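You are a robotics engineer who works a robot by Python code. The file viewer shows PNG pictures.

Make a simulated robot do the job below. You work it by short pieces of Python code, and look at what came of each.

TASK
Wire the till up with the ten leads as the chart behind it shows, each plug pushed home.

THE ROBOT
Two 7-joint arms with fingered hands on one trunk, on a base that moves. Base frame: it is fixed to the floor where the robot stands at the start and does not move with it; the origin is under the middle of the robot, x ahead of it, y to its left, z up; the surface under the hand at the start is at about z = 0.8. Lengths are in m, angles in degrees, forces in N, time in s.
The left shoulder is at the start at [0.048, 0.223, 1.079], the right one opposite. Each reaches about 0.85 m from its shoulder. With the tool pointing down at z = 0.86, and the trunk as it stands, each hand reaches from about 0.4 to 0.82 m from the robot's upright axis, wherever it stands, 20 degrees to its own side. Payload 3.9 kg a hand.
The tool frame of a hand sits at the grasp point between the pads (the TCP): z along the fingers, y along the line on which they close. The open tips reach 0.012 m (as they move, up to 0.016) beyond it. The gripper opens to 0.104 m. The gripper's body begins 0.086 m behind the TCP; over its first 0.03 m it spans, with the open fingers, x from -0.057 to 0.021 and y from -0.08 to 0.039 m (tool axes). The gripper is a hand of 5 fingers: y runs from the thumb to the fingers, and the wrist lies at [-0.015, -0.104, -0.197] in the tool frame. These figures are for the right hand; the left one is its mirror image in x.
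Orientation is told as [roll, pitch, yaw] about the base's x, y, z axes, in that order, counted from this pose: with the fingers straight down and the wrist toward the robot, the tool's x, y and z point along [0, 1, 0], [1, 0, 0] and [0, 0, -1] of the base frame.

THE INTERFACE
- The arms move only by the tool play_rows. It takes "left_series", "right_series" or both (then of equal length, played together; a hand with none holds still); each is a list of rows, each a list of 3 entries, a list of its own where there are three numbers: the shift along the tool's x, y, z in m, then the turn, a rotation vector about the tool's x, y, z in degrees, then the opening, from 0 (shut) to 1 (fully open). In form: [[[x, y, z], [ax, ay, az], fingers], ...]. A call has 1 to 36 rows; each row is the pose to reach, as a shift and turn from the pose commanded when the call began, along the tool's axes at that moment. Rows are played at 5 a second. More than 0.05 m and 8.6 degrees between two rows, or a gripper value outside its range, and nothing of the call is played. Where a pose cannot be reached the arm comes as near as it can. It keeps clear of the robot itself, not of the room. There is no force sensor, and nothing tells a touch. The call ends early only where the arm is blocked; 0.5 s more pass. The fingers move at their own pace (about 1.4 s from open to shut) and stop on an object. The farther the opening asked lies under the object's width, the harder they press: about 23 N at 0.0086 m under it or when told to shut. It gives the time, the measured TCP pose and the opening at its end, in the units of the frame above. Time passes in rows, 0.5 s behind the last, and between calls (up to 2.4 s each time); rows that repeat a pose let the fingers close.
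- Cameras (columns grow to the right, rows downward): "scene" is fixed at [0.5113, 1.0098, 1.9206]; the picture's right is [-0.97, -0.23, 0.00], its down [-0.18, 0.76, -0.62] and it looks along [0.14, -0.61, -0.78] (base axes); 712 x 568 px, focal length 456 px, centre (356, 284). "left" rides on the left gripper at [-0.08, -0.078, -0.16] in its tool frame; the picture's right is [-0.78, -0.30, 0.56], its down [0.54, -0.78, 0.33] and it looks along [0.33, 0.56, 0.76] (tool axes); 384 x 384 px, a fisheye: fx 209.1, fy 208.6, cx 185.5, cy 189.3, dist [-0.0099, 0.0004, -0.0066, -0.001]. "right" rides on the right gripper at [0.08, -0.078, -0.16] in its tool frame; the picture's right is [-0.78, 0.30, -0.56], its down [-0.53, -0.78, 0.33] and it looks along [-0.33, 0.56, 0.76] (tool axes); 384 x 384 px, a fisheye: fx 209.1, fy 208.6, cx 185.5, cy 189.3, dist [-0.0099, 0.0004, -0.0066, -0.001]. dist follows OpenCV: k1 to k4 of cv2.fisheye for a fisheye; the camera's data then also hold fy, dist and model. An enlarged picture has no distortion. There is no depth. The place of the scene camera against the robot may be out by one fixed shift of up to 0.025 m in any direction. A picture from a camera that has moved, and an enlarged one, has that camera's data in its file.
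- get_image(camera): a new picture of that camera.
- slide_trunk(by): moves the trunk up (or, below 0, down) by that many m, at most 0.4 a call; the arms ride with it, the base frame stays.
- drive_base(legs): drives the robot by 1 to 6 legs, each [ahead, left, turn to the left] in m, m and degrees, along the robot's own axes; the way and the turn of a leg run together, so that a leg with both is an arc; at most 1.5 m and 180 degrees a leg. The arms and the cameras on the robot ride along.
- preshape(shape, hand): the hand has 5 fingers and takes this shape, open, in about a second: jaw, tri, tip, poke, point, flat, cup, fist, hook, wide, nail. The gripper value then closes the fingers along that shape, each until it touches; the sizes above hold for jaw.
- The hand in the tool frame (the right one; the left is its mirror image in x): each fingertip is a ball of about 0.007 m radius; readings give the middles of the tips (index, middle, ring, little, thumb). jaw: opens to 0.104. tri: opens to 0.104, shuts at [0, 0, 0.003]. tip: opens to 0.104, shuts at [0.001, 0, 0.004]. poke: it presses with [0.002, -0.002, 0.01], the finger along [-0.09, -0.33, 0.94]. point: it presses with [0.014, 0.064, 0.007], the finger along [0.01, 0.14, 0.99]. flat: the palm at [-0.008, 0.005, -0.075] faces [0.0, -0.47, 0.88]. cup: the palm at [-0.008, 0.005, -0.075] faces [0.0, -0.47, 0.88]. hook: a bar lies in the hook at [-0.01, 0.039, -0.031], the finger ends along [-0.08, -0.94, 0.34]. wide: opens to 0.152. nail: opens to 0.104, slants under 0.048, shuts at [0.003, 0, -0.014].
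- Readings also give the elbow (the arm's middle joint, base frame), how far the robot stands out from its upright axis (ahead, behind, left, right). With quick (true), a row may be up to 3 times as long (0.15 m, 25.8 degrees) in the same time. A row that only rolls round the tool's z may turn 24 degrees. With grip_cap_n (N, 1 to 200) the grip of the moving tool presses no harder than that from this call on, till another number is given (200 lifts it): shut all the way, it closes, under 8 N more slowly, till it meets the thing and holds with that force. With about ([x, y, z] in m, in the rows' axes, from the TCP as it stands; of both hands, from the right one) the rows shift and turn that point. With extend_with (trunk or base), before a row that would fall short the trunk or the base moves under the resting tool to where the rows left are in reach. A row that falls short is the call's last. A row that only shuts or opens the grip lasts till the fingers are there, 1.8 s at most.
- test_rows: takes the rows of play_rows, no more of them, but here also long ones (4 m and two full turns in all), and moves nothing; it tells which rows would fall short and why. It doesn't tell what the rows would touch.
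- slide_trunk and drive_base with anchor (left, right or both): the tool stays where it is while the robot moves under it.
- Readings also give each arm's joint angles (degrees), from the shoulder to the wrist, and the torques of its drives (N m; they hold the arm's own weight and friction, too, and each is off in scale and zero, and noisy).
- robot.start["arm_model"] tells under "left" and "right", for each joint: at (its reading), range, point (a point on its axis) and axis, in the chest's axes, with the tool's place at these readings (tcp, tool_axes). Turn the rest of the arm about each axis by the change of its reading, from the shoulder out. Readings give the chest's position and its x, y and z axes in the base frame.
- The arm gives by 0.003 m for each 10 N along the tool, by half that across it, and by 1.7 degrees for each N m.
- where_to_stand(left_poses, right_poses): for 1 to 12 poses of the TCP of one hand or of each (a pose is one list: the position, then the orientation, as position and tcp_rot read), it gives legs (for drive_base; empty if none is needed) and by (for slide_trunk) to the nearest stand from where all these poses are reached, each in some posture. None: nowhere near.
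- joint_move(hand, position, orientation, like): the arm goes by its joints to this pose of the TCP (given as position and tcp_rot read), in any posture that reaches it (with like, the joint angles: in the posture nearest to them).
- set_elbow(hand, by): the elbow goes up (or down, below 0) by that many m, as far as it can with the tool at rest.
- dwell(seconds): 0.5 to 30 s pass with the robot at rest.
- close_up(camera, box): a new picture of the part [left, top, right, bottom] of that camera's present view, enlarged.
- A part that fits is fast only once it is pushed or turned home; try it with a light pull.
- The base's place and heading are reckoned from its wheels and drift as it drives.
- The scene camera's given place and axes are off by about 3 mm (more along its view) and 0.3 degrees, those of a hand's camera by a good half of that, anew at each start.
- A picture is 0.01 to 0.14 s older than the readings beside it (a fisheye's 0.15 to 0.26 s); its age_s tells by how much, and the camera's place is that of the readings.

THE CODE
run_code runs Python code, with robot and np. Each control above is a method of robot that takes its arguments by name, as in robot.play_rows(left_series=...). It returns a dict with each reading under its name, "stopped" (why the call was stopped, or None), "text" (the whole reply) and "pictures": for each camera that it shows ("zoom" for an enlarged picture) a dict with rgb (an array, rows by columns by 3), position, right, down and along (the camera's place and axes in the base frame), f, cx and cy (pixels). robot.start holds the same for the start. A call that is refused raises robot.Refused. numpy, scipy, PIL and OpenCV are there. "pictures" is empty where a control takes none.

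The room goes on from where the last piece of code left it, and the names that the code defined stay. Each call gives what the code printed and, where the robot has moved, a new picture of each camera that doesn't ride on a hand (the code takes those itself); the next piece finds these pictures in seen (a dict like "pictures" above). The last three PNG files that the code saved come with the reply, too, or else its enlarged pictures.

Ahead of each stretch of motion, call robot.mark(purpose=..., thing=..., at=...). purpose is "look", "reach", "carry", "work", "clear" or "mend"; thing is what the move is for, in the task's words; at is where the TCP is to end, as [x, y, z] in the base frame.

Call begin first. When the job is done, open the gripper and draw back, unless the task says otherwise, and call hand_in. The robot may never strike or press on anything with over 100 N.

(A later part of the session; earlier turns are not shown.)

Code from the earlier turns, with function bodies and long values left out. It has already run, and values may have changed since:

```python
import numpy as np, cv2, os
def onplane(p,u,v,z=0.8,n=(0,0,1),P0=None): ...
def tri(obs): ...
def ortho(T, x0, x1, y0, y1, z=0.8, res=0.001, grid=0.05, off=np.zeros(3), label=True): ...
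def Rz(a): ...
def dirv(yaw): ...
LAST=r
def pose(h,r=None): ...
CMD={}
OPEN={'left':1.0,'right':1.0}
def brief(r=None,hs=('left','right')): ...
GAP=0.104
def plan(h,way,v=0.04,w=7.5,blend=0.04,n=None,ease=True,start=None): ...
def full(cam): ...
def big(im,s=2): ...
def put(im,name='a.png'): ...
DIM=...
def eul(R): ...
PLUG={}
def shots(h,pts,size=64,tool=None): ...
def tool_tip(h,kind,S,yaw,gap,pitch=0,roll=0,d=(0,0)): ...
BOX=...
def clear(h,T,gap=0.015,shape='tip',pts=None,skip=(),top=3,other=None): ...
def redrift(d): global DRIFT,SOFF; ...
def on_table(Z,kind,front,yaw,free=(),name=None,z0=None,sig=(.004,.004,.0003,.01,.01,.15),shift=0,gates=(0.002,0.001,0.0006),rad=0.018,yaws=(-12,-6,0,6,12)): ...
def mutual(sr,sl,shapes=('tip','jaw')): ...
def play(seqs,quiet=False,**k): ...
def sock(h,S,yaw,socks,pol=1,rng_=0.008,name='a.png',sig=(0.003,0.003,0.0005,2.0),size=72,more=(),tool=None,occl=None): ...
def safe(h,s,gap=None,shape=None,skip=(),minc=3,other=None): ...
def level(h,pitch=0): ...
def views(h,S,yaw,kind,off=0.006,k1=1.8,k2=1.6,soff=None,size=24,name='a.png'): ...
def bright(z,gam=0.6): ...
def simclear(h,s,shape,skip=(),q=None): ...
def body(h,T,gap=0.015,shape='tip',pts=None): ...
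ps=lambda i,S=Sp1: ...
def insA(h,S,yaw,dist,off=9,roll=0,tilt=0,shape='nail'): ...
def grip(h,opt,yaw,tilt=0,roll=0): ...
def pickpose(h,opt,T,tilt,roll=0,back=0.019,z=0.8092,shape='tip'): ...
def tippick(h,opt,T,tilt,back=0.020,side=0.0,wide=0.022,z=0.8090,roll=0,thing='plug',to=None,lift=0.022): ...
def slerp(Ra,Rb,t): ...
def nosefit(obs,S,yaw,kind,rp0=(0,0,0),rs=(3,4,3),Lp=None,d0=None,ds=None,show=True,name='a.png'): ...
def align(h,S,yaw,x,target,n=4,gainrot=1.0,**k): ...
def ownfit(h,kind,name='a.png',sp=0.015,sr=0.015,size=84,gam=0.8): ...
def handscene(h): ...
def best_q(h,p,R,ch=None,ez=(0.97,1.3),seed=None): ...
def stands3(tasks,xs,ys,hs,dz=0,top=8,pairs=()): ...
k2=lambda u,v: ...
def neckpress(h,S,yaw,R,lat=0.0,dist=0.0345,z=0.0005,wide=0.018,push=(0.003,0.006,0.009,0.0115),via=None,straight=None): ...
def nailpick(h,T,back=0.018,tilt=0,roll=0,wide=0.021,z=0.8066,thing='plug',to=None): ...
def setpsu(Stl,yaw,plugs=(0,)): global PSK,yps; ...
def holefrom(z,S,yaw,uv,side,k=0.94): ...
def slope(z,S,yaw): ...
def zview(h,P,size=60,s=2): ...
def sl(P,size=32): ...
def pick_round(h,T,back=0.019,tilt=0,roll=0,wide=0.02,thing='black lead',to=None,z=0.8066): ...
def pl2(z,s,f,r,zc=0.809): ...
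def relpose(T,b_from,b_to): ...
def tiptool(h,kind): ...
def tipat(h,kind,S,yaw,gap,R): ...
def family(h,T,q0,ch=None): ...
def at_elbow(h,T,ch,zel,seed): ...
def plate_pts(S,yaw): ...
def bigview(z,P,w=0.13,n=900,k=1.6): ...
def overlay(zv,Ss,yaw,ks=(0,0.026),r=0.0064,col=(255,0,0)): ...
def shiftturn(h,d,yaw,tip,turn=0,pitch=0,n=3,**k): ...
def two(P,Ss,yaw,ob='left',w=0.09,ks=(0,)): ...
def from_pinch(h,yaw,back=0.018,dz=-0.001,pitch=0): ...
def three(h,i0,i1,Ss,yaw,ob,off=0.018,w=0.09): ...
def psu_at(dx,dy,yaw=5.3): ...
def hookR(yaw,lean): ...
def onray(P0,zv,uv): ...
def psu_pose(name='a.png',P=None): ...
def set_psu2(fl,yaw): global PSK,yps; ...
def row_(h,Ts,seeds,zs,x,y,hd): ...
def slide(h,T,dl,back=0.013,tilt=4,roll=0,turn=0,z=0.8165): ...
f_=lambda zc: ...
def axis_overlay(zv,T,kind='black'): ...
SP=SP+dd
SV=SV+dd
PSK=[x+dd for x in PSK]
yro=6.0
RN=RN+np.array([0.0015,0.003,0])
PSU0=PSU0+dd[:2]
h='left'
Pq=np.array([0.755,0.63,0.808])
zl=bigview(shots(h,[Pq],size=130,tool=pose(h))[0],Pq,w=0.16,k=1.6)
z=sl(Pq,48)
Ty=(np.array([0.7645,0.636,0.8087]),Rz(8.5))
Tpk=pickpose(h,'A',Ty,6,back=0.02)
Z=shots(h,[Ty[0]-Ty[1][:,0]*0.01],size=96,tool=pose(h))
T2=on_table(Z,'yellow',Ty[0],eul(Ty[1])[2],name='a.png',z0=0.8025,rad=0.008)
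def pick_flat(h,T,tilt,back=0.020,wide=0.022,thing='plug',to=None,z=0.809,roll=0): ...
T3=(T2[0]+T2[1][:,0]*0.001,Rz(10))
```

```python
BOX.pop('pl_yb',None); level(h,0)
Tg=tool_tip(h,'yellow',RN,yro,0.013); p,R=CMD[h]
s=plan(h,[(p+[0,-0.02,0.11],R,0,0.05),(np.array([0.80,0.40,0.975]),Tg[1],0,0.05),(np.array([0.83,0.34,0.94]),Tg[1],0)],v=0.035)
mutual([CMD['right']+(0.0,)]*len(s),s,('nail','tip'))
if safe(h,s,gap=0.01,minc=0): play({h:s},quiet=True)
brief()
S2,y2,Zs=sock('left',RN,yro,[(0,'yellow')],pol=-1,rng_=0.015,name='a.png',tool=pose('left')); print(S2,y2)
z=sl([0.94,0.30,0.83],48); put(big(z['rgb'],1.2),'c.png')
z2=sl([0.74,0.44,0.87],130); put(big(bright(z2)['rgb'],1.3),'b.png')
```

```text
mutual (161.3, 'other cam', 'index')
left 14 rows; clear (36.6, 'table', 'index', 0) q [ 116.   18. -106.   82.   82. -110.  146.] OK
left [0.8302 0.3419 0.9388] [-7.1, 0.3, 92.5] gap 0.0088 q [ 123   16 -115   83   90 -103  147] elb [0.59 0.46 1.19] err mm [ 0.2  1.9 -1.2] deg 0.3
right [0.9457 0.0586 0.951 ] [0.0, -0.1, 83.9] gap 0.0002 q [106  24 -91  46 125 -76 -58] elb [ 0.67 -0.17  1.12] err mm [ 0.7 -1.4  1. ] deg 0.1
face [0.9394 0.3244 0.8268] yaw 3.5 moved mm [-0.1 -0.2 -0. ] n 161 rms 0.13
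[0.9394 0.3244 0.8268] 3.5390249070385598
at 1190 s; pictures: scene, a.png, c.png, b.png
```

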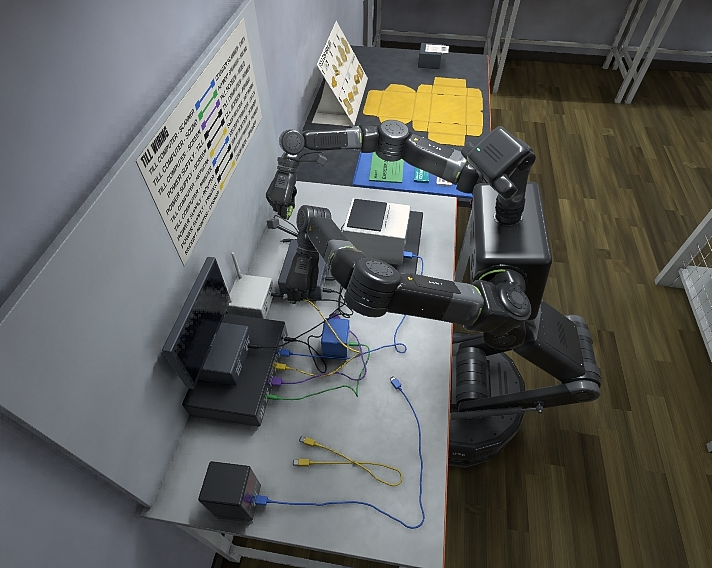

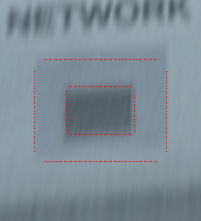

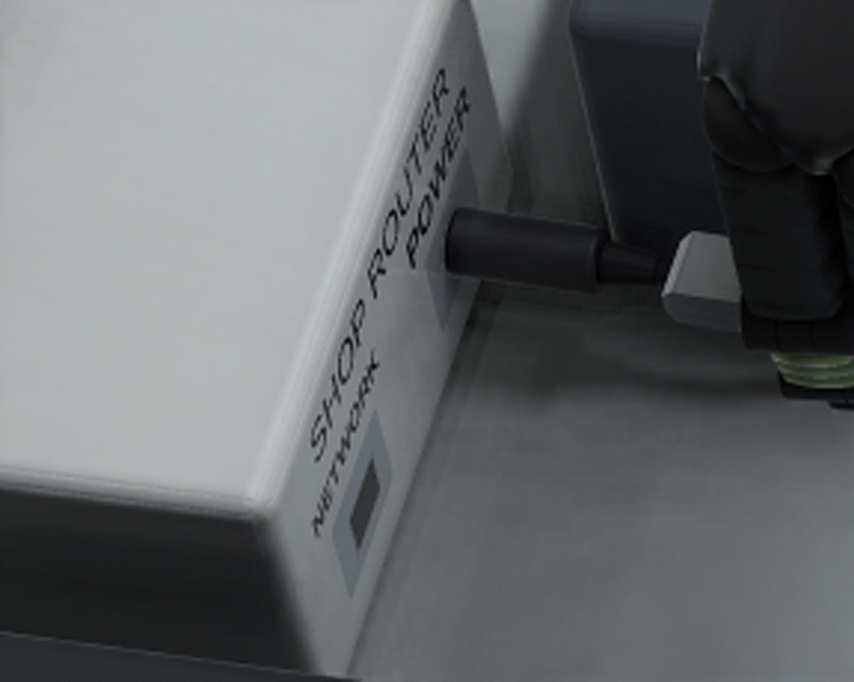

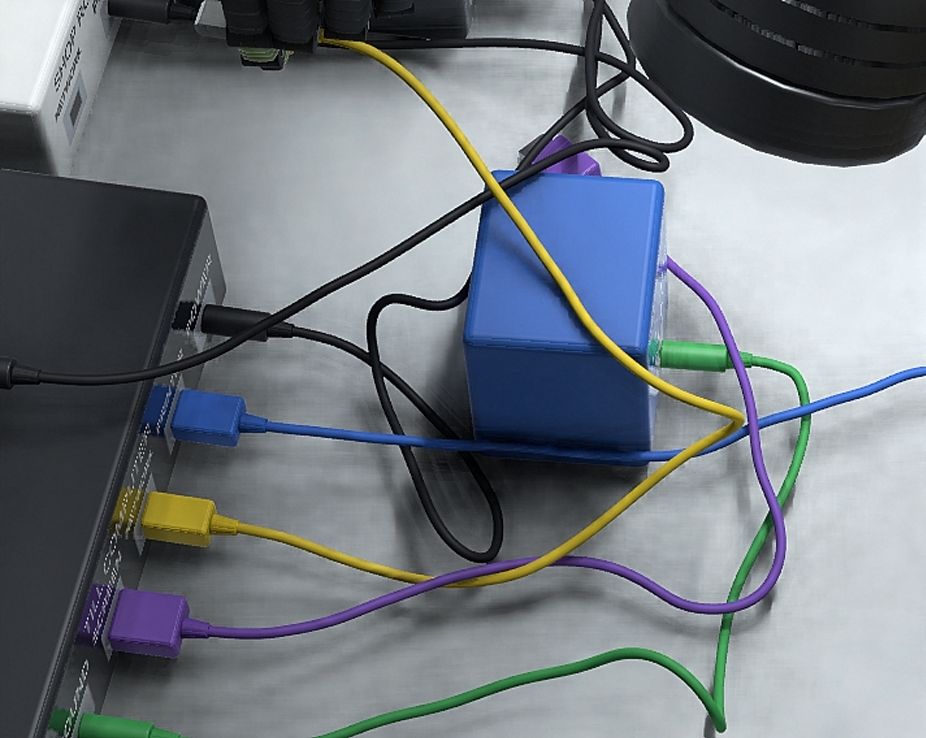

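```python
a=onplane(z,365/1.2,503/1.2,0.8268); b=onplane(z,456/1.2,241/1.2,0.8268); yro=np.degrees(np.arctan2(*(a-b)[[1,0]]))-90; print(a,b,yro,S2-a)
dd=np.array([*(S2-a)[:2],0]); redrift(dd); SP=SP+dd; SV=SV+dd; PSK=[x+dd for x in PSK]; PSU0=PSU0+dd[:2]; RN=S2.copy(); RP=b+dd
To=ownfit(h,'yellow',name='b.png'); level(h,0)
Tg=tool_tip(h,'yellow',RN,yro,0.011); print(clear(h,Tg,0.01,'tip',top=4))
s=plan(h,[(Tg[0]+[-0.012,0,0.04],Tg[1],0,0.025),(Tg[0],Tg[1],0)],v=0.03)
mutual([CMD['right']+(0.0,)]*len(s),s,('nail','tip'))
if safe(h,s,gap=0.01,minc=0): play({h:s},quiet=True)
brief()
zz=views(h,RN,yro,'yellow',off=0.012,k1=1.5,k2=1.5)
```

```text
[0.9411 0.3309 0.8268] [0.945  0.2759 0.8268] 4.001022715649839 [-0.0018 -0.0066 -0.    ]
drift now [-0.0117  0.0023  0.    ]
yellow front [0.8502 0.3407 0.9364] rpy [-0.  -0.   3.4] (271, 0.18) pinch in plug frame [-19.3   0.4   0. ]
[(17.7, 'comp', 'index'), (19.6, 'table', 'index'), (23.8, 'pl_rtpow', 'thumb'), (28.6, 'router', 'index')]
mutual (88.9, 'other wrist', 'index')
left 7 rows; clear (17.7, 'comp', 'index', 5) q [ 108.    5. -120.   59.   84.  -94.  141.] OK
left [0.8959 0.3246 0.8301] [-6.9, 0.0, 93.1] gap 0.0086 q [ 107    5 -119   59   84  -95  141] elb [0.63 0.4  1.12] err mm [ 0.7  2.8 -0.3] deg 0.1
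right [0.9457 0.0583 0.9512] [0.0, -0.2, 83.9] gap 0.0002 q [106  24 -91  46 125 -76 -58] elb [ 0.67 -0.17  1.12] err mm [ 0.7 -1.7  1.2] deg 0.2
at 1192 s; pictures: scene, b.png, a.png
```

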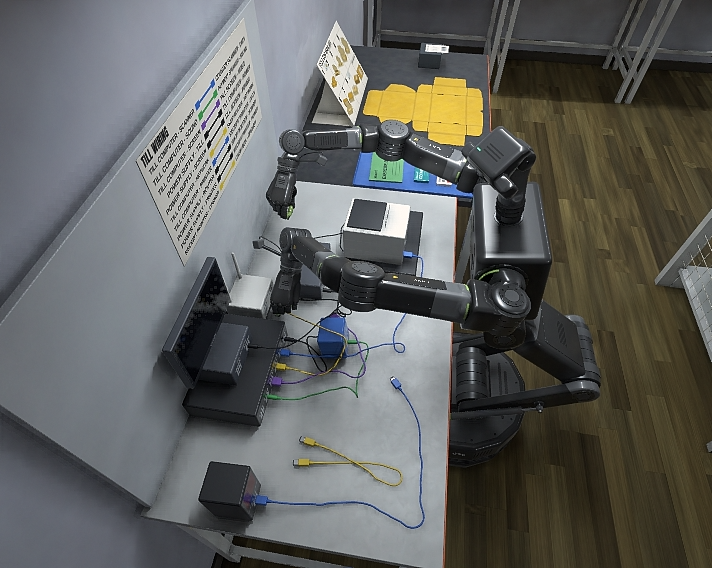

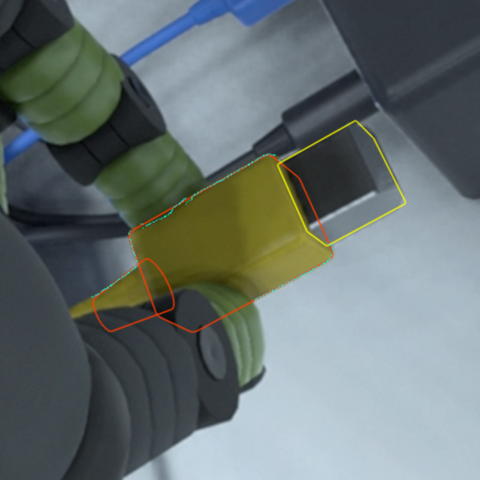

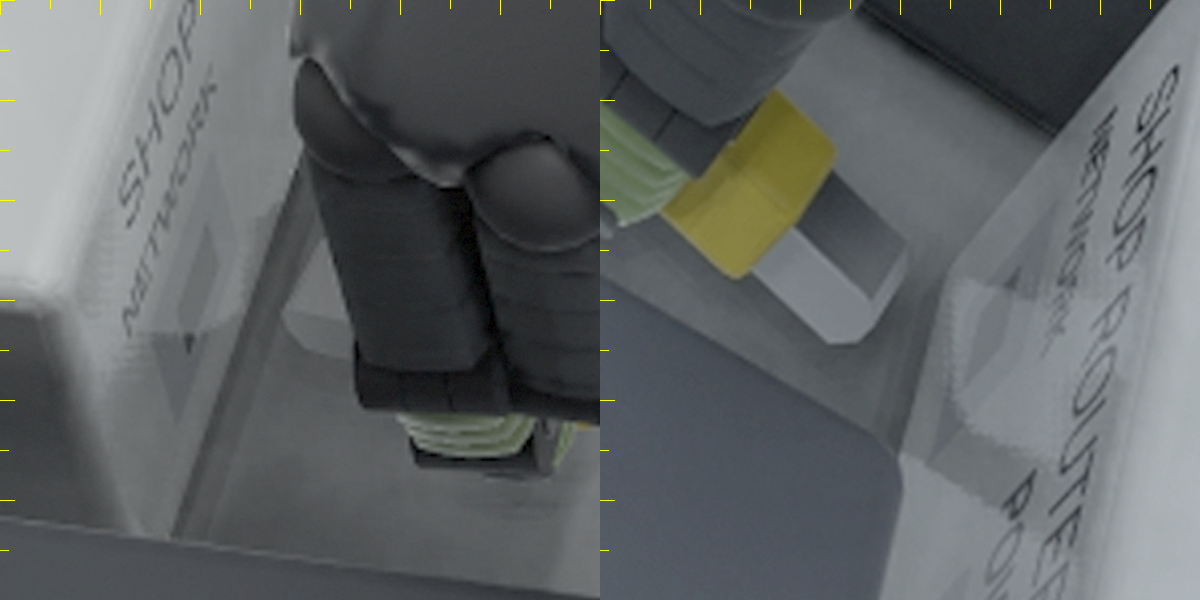

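```python
x=nosefit([(zz[1],(390,333),[((0,-1,1),(195,227)),((0,1,1),(233,172)),((0,-1,-1),(150,270)),((1,-1,1),(270,297)),((1,1,1),(305,240)),((1,-1,-1),(228,342))]),
           (zz[0],(200,288),[((1,1,1),(297,313)),((1,1,-1),(304,349))])],RN,yro,'yellow')
z2=sl([0.74,0.42,0.87],100); put(big(bright(z2)['rgb'],1.3),'b.png')
```

```text
prism front (in,left,up) mm [-14.   -2.9  -1.7] rpy [ -1.7   2.  -12.6] +- [0.1 0.2 0.2 1.4 0.9 0.8] dims [10.8  5.8  4. ] rms px 2.7
at 1192 s; pictures: a.png, b.png
```

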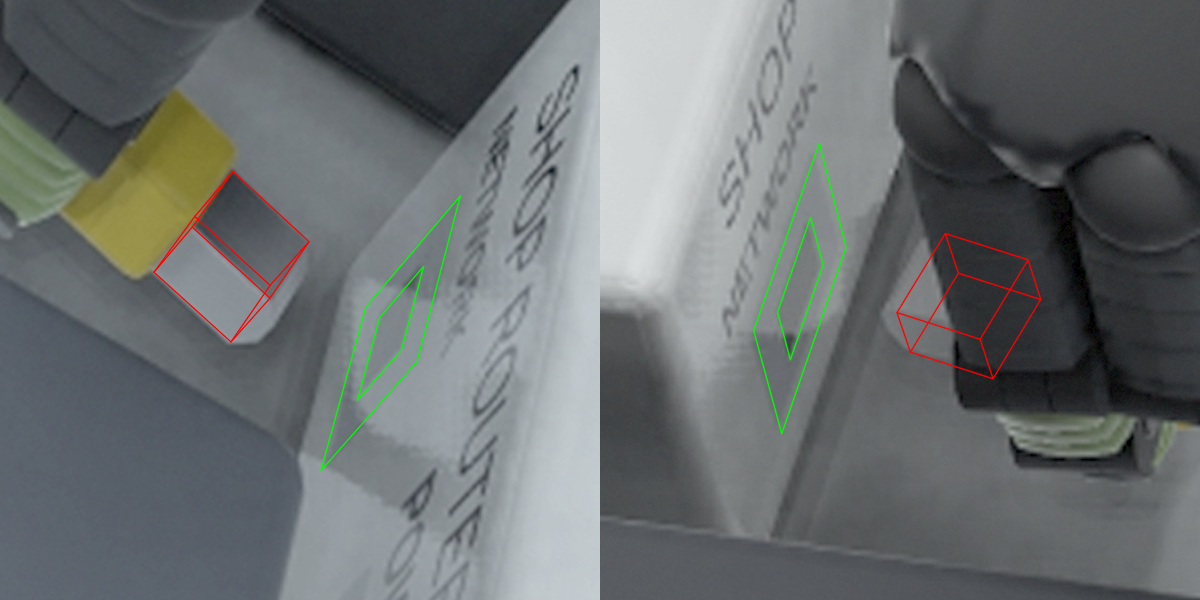

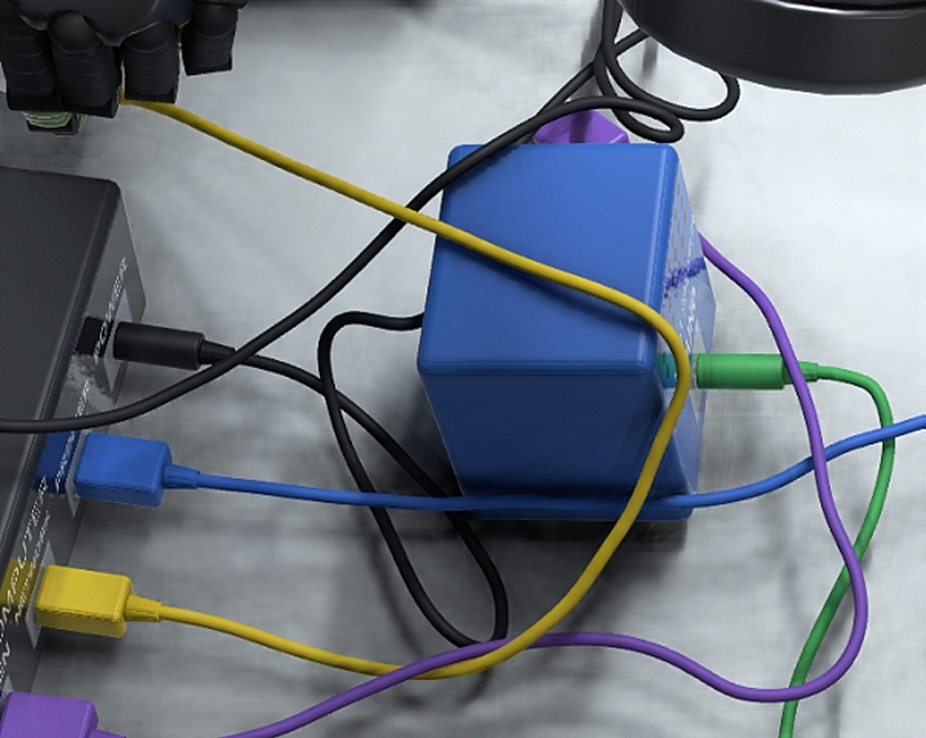

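```python
import inspect
print(BOX)
z=sl((0.76,0.40,0.86),150)
```

```text
{'table': ((np.float64(0.35034150893997207), np.float64(0.8623139602945313)), 4, 0.75, 1.2, 0.76, 0.8), 'comp': ((np.float64(0.8353758794076921), np.float64(0.6582984330821134)), 4.4, 0.192, 0.278, 0.8, 0.87), 'scrbase': ((np.float64(0.9083415089399721), np.float64(0.5933139602945313)), 4, 0.1, 0.138, 0.868, 0.936), 'panel': ((np.float64(0.9743415089399721), np.float64(0.6543139602945314)), 4, 0.018, 0.264, 0.93, 1.112), 'router': ((np.float64(0.9346172769253334), np.float64(0.3569337714014968)), 5.3, 0.115, 0.117, 0.8, 0.867), 'ant1': ((np.float64(1.021341508939972), np.float64(0.3593139602945312)), 4, 0.01, 0.01, 0.86, 0.98), 'ant2': ((np.float64(1.0273415089399722), np.float64(0.27031396029453125)), 4, 0.01, 0.01, 0.86, 0.98), 'psu': ((np.float64(0.7992172769253334), np.float64(0.2339337714014968)), 6.0, 0.127, 0.177, 0.8, 0.871), 'cash': ((np.float64(0.5223415089399721), np.float64(0.1448139602945312)), 3.6, 0.219, 0.274, 0.8, 0.886), 'printer': ((np.float64(0.569341508939972), np.float64(0.11781396029453119)), 3.2, 0.178, 0.14, 0.886, 1.014), 'paper': ((np.float64(0.6283415089399721), np.float64(0.09231396029453119)), 3.2, 0.006, 0.08, 1.0, 1.03), 'speaker': ((np.float64(0.6682562082705779), np.float64(0.4226939823019837)), np.float64(8.0), 0.068, 0.079, 0.8, 0.894), 'wall': ((np.float64(1.012341508939972), np.float64(0.8873139602945314)), 4.3, 0.03, 1.2, 0.8, 1.7), 'scanner': ((np.float64(0.7811415089399721), np.float64(0.8663139602945312)), 3.8, 0.09, 0.077, 0.8, 0.943), 'pl_spk': ((np.float64(0.6373384432285236), np.float64(0.38401463633020794)), np.float64(8.0), 0.036, 0.011, np.float64(0.8200103139371564), np.float64(0.8310103139371563)), 'pl_pcpower': ((np.float64(0.8181296819571886),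 np.float64(0.41311415015587855)), 4.4, 0.036, 0.0128, np.float64(0.8193), np.float64(0.8321)), 'pl_till': ((np.float64(0.7650973969506848), np.float64(0.21415894420843207)), 6.0, 0.036, 0.0128, np.float64(0.8200000000000001), np.float64(0.8328)), 'pl_sound': ((np.float64(0.8046041172984304), np.float64(0.5888945503734846)), 4.4, 0.036, 0.011, np.float64(0.8202), np.float64(0.8311999999999999)), 'pl_net': ((np.float64(0.8112633289398383), np.float64(0.5023503714801879)), 4.4, 0.036, 0.0146, np.float64(0.81955), np.float64(0.83185)), 'pl_pcpr': ((np.float64(0.8145315595380408), np.float64(0.4598759242353211)), 4.4, 0.036, 0.018, np.float64(0.8202), np.float64(0.8311999999999999)), 'pl_pcscr': ((np.float64(0.807626847006627), np.float64(0.549610671935744)), 4.4, 0.036, 0.0208, np.float64(0.8207), np.float64(0.8307)), 'pl_ps1': ((np.float64(0.7696966493344615), np.float64(0.17039998081222804)), 6.0, 0.036, 0.0128, np.float64(0.8200000000000001), np.float64(0.8328)), 'pl_scrpow': ((np.float64(0.8836060033066794), np.float64(0.49119220373723826)), 4.0, 0.036, 0.0128, np.float64(0.8866), np.float64(0.8994)), 'pl_ps2': ((np.float64(0.7742959017182383), np.float64(0.12664101741602402)), 6.0, 0.036, 0.0128, np.float64(0.8200000000000001), np.float64(0.8328)), 'pl_ps3': ((np.float64(0.778895154102015), np.float64(0.08288205401981999)), 6.0, 0.036, 0.0128, np.float64(0.8200000000000001), np.float64(0.8328)), 'pl_rtpow': ((np.float64(0.9083455065271625), np.float64(0.2712356868542182)), 6.0, 0.036, 0.0128, np.float64(0.8204), np.float64(0.8331999999999999))}
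at 1192 s; pictures: 2605_zoom.png
```

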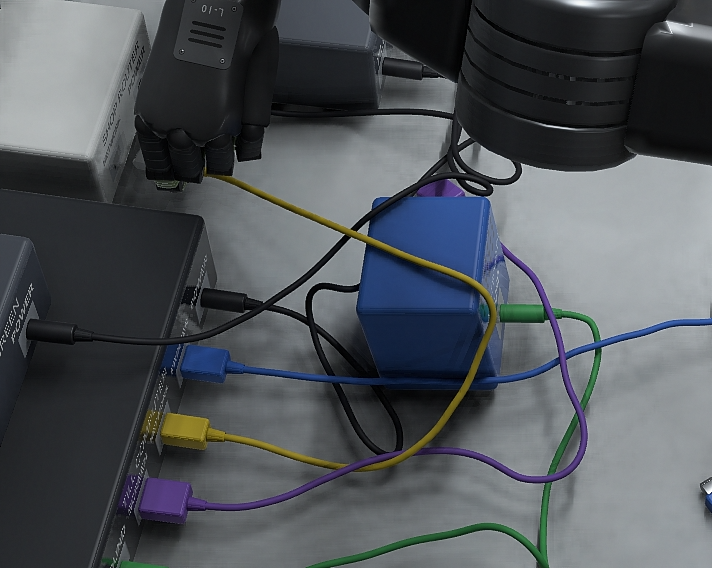

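```python
z=full('scene') if 'full' in globals() else None
```

```text
at 1192 s; pictures: none, as the robot has not moved
```

```python
zs=robot.get_image(camera='scene')['pictures']['scene']
zl=robot.get_image(camera='left')['pictures']['left']
zr=robot.get_image(camera='right')['pictures']['right']
from PIL import Image
Image.fromarray(cv2.resize(zs['rgb'],None,fx=1.6,fy=1.6,interpolation=cv2.INTER_CUBIC)).save('s.png')
Image.fromarray(np.hstack([cv2.resize(z['rgb'],None,fx=2,fy=2,interpolation=cv2.INTER_CUBIC) for z in (zl,zr)])).save('h.png')
```

```text
at 1192 s; pictures: s.png, h.png
```

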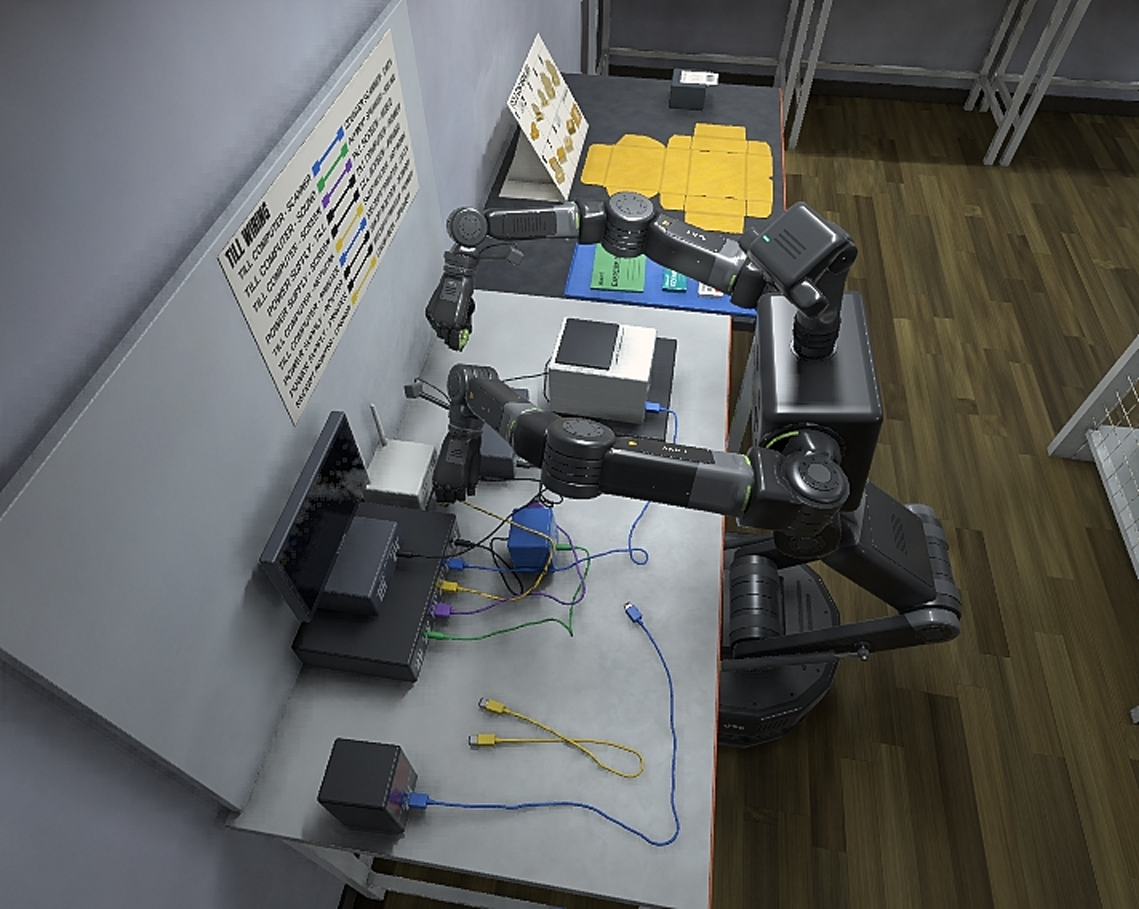

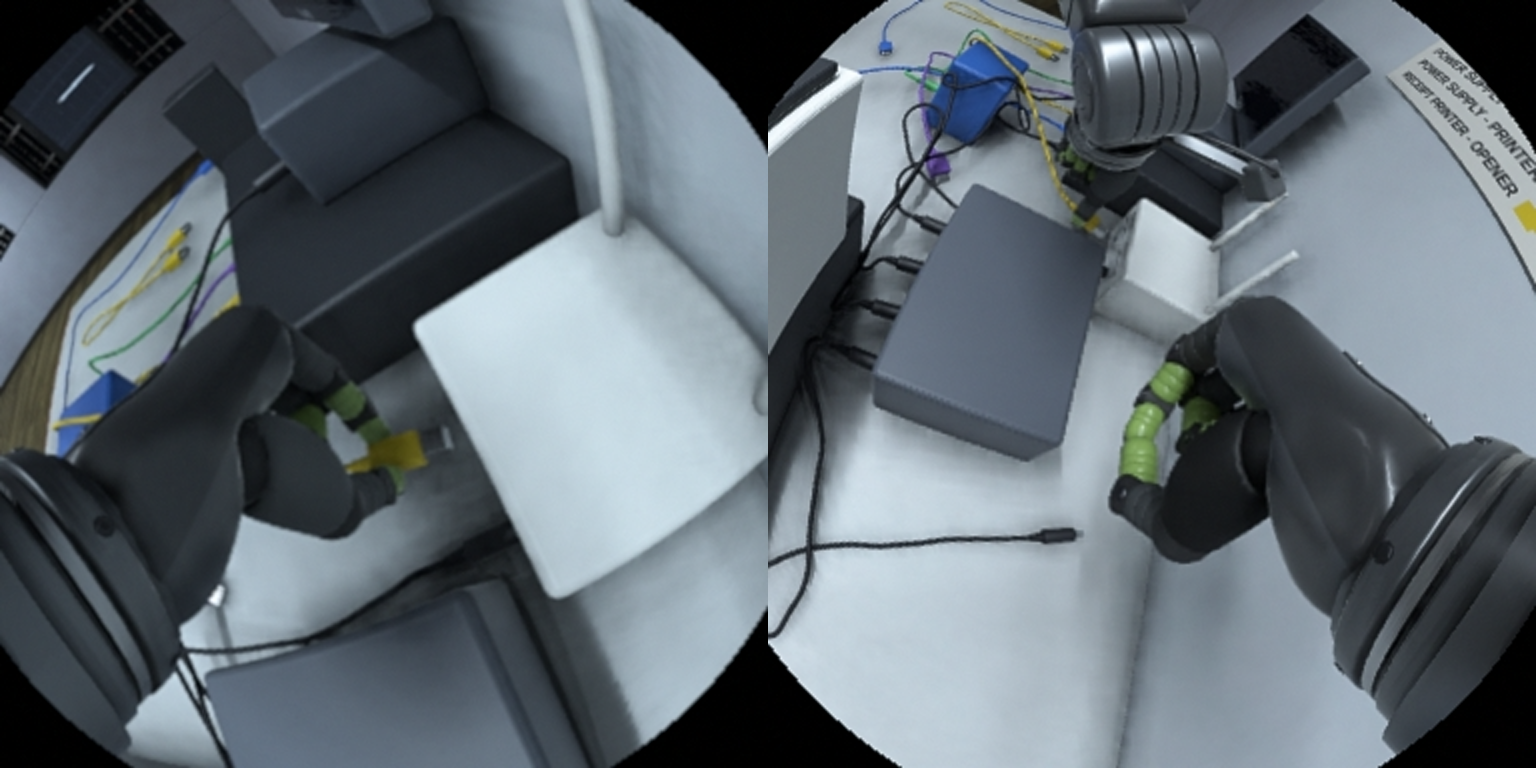

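```python
print(LAST['left_position'],LAST['left_tcp_rot'],LAST['left_joint angles'],LAST['left_elbow'] if 'left_elbow' in LAST else None, OPEN, LAST['left_shape'])
p,R=CMD['left']
way=[(p+Rz(4)@np.array([-0.012,0,0.004]),R,None,0.01),(np.array([0.865,0.33,0.925]),R,None,0.04),(np.array([0.815,0.44,1.03]),Rz(-22)@R,None,0.05),(np.array([0.80,0.50,1.03]),Rz(-30)@R,None)]
s=plan('left',way,v=0.04)
print(len(s)); safe('left',s,gap=0.009,shape='tip')
print(simclear('left',s[4:],'tip'))
mutual([(CMD['right'][0],CMD['right'][1],0)]*len(s),s,('nail','tip'))
```

```text
[0.8959, 0.3246, 0.8301] [-6.9, 0.0, 93.1] [107.2, 4.7, -118.9, 59.2, 83.6, -95.0, 141.4] [0.6336, 0.3983, 1.1164] {'left': np.float64(0.0), 'right': np.float64(0.0)} tip
11
left 11 rows; clear (17.6, 'comp', 'index', 0) q [ 137.   48. -116.  100.   78.  -92.  104.] OK
((77.5, 'comp', 'index', 0, np.float64(0.1)), array([ 138.,   48., -117.,  100.,   78.,  -92.,  104.]), array([0.473, 0.603, 1.214]), np.float64(0.2))
mutual (94.9, 'other wrist', 'index')
at 1192 s; pictures: scene
```

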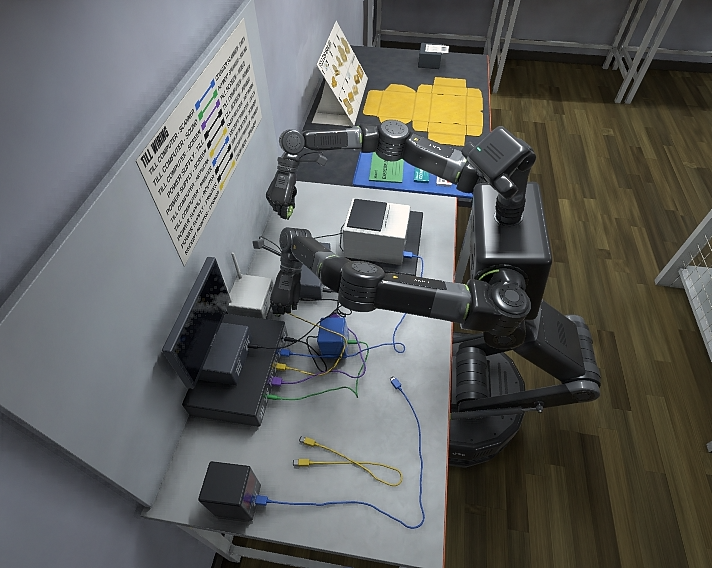

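```python
robot.mark(purpose='mend',thing='yellow network lead caught on the speaker',at=[0.80,0.50,1.03])
s=plan('left',way,v=0.025)
play({'left':s},quiet=True)
print(LAST['left_position'],LAST['left_tcp_rot'],LAST['left_opening'] if 'left_opening' in LAST else '')
z=sl((0.74,0.44,0.90),190)
zr=full('right'); zl=full('left')
put(z['rgb'],'s.png'); put(np.hstack([big(zl['rgb']),big(zr['rgb'])]),'h.png')
```

```text
[0.8004, 0.5027, 1.0295] [-7.1, 0.1, 63.4]
at 1197 s; pictures: scene, s.png, h.png
```

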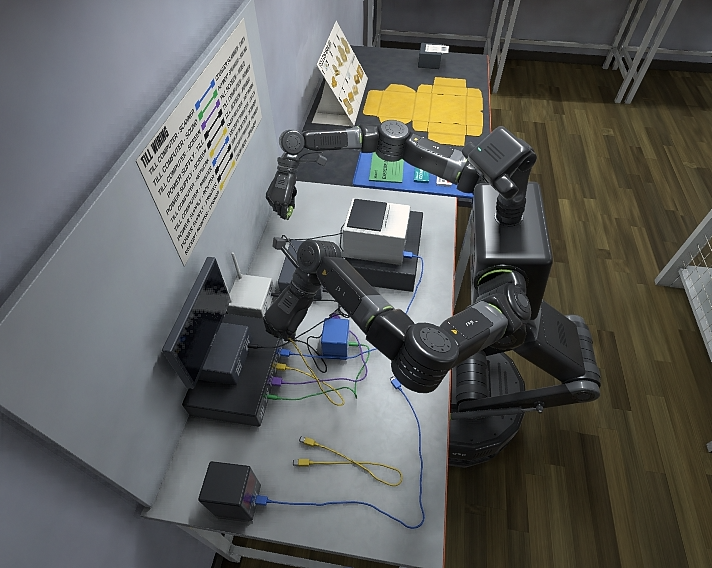

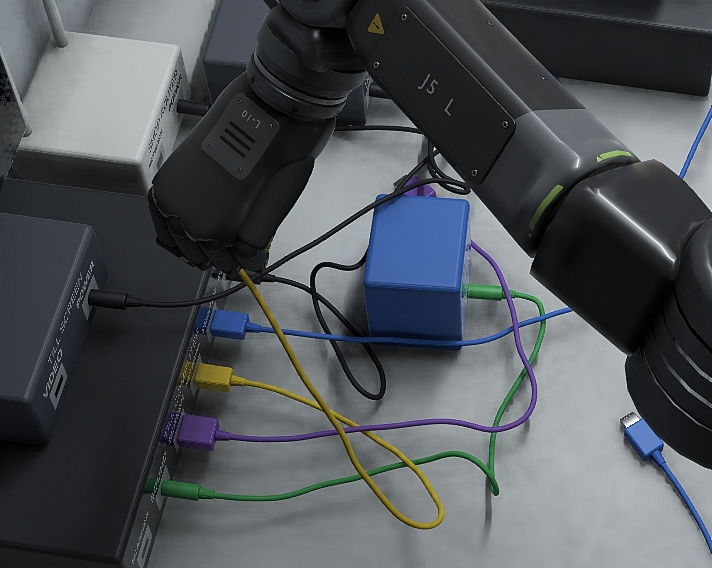

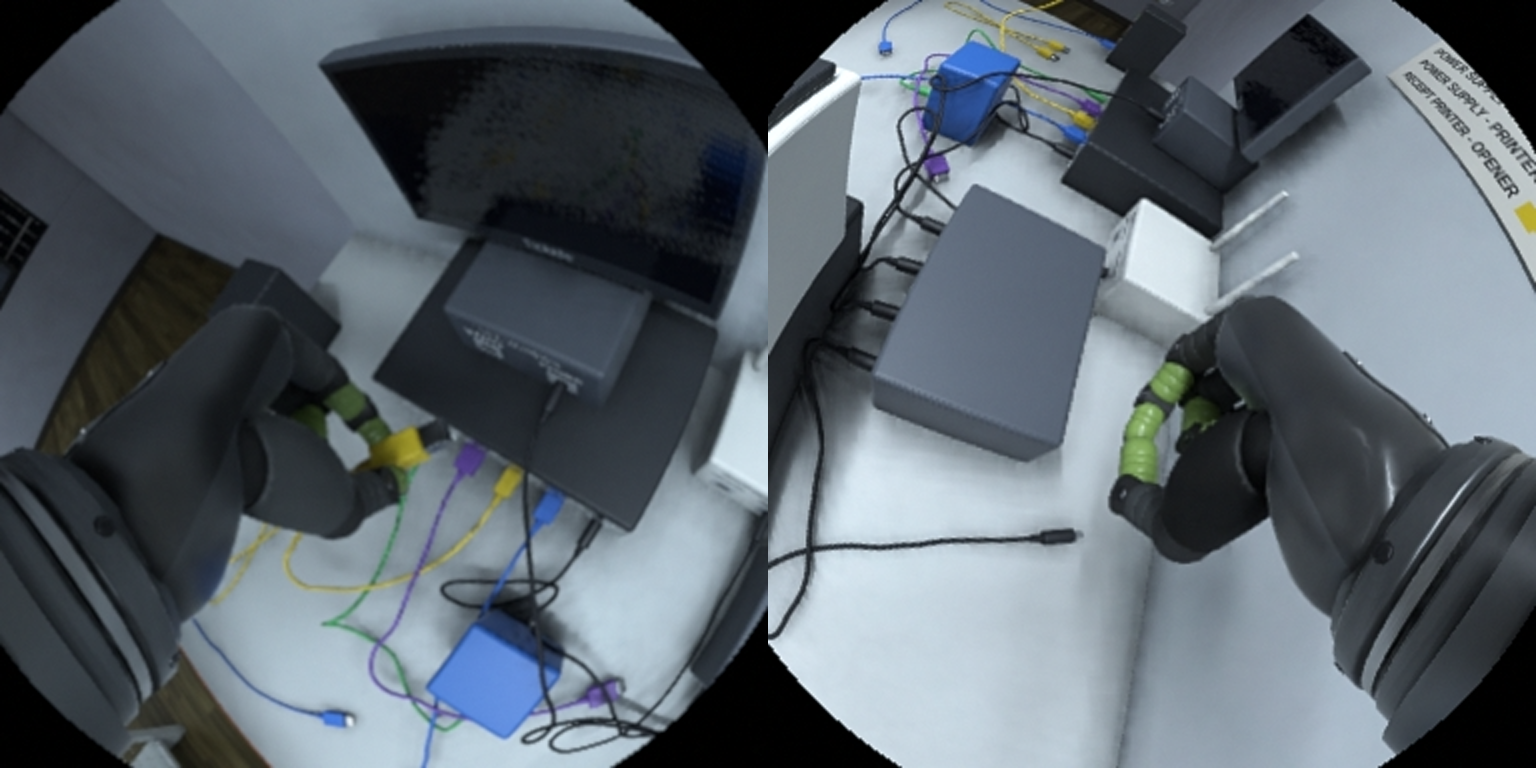

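```python
Rins=R.copy(); pins=p.copy()
Rc=CMD['left'][1]
way=[(np.array([0.815,0.485,0.935]),Rc,None,0.04),(np.array([0.855,0.40,0.925]),Rz(-26)@Rins,None,0.04),(np.array([0.872,0.335,0.915]),Rz(-12)@Rins,None)]
s=plan('left',way,v=0.028)
ok=safe('left',s,gap=0.009,shape='tip')
if ok:
    robot.mark(purpose='carry',thing='yellow network lead to the router',at=[0.872,0.335,0.915])
    play({'left':s},quiet=True)
    print(LAST['left_position'],LAST['left_tcp_rot'])
    z=sl((0.76,0.42,0.86),170)
    zr=full('right'); zl=full('left')
    put(z['rgb'],'s.png'); put(np.hstack([big(zl['rgb']),big(zr['rgb'])]),'h.png')
```

```text
left 11 rows; clear (39.6, 'comp', 'index', 8) q [ 118.   14. -115.   77.   82.  -96.  135.] OK
[0.8732, 0.3366, 0.914] [-7.4, 0.1, 81.2]
at 1199 s; pictures: scene, s.png, h.png
```

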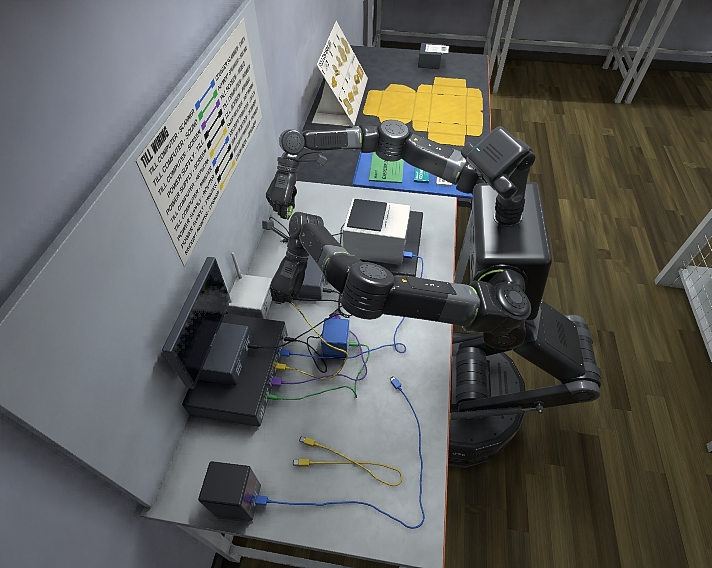

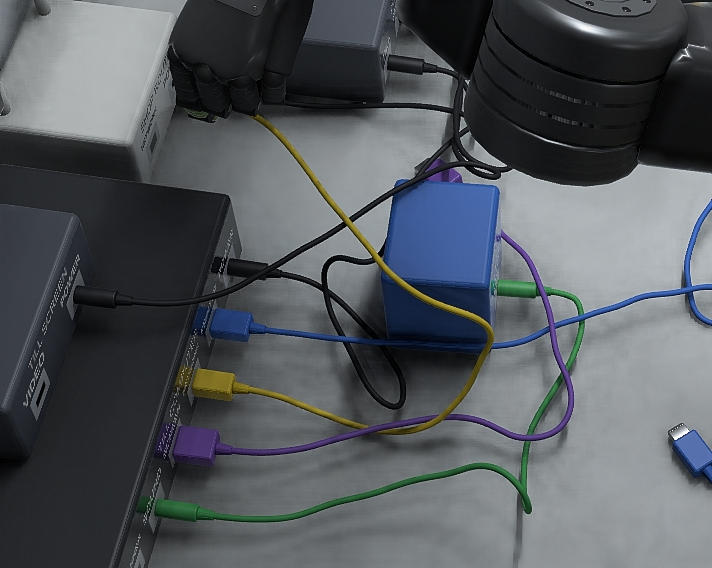

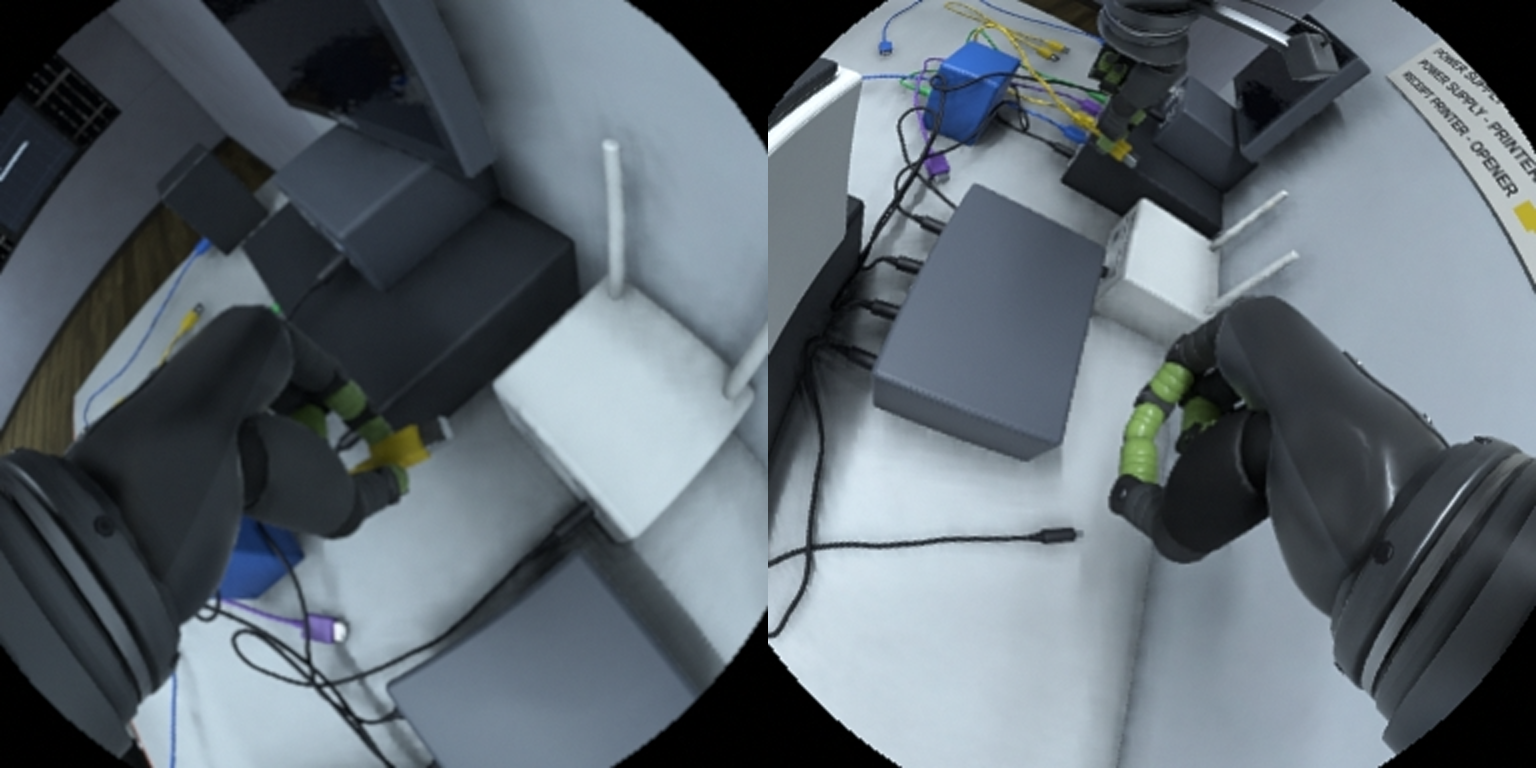

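```python
zr2=shots('right',[np.array([0.72,0.43,0.88])],size=110,tool=pose('right'))[0]
put(np.hstack([z['rgb'],cv2.resize(zr2['rgb'],(568,568))]),'a.png'); print(zr2['rgb'].shape)
```

```text
(384, 384, 3)
at 1199 s; pictures: a.png
```

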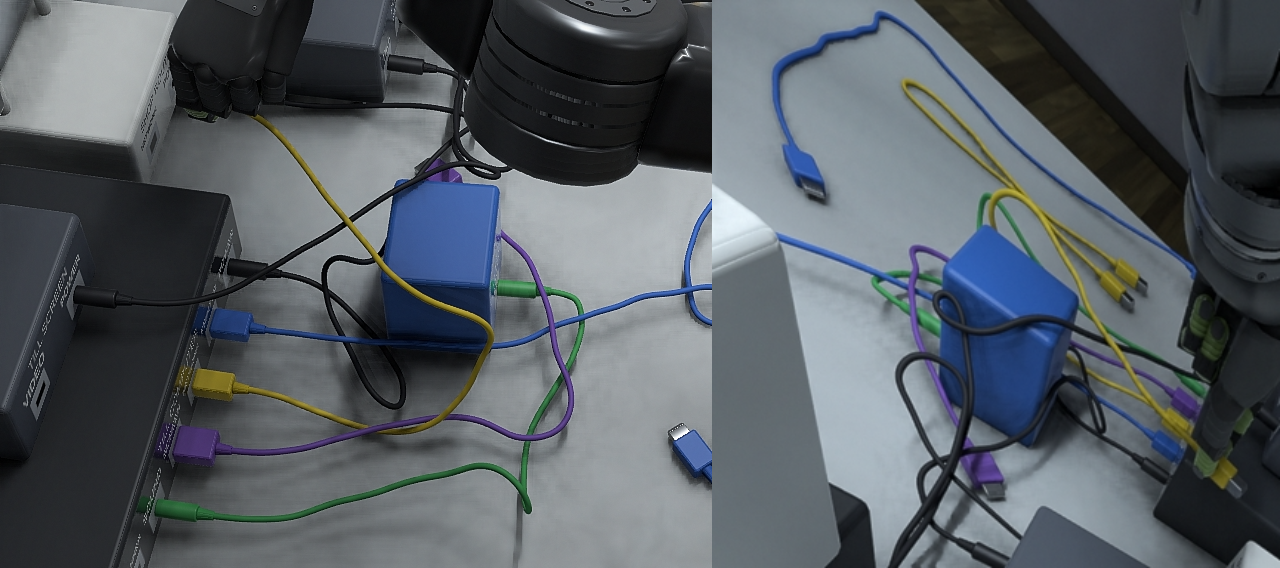

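```python
k_=384/568
for a,b in [((490,333),(994,198)),((470,316),(1010,190)),((420,297),(1045,222)),((385,265),(1075,285))]:
    print(tri([(z,*a),(zr2,(b[0]-712)*k_,b[1]*k_)]))
print(PLUG['left'][0],eul(PLUG['left'][1]))
PL_old=PLUG['left']
T=ownfit('left','yellow')
print(PLUG['left'][0],eul(PLUG['left'][1]))
print(DIM.keys())
```

```text
(array([0.6591, 0.4541, 0.8927]), [np.float64(0.0030061113662995837), np.float64(0.003006111366299467)])
(array([0.6709, 0.4522, 0.9056]), [np.float64(0.004050906204231222), np.float64(0.004050906204231285)])
(array([0.7011, 0.4473, 0.9086]), [np.float64(0.006525847333184892), np.float64(0.006525847333184888)])
(array([0.7332, 0.4258, 0.8992]), [np.float64(0.0035438879115877392), np.float64(0.0035438879115878325)])
[-0.0196 -0.0002  0.0061] [-179.9   -7.   179.1]
yellow front [0.8922 0.3302 0.9117] rpy [ -0.    0.  -11.3] (259, 0.2) pinch in plug frame [-19.4   0.3   0.1]
[-0.0201 -0.0017  0.0058] [ 179.7   -7.  -177.6]
dict_keys(['blue', 'purple', 'yellow', 'black', 'green'])
at 1199 s; pictures: a.png
```

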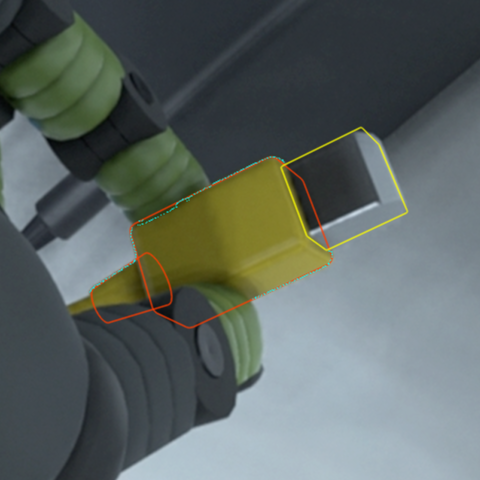

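```python
print(RN,yro)
T1=tool_tip('left','yellow',RN,yro,0.012)
way=[(T1[0]+Rz(yro)@np.array([-0.010,0,0.02]),T1[1],None,0.02),(T1[0],T1[1],None)]
s=plan('left',way,v=0.022)
ok=safe('left',s,gap=0.009,shape='tip')
if ok:
    robot.mark(purpose='carry',thing='yellow network lead to the router',at=[float(x) for x in T1[0]])
    play({'left':s},quiet=True)
    print(LAST['left_position'],LAST['left_tcp_rot'])
    z=sl((0.76,0.42,0.86),170); put(z['rgb'],'s.png')
    vs=views('left',RN,yro,'yellow')
    T=ownfit('left','yellow',name='o.png')
```

```text
[0.9394 0.3244 0.8268] 4.001022715649839
left 7 rows; clear (17.4, 'comp', 'index', 5) q [ 106.    4. -118.   57.   84.  -97.  143.] OK
[0.8942, 0.3238, 0.8298] [-7.3, -0.2, 96.1]
yellow front [0.9151 0.3268 0.827 ] rpy [-0.1  0.  15.3] (345, 0.27) pinch in plug frame [-19.5   0.2  -0.2]
at 1201 s; pictures: scene, s.png, a.png, o.png
```

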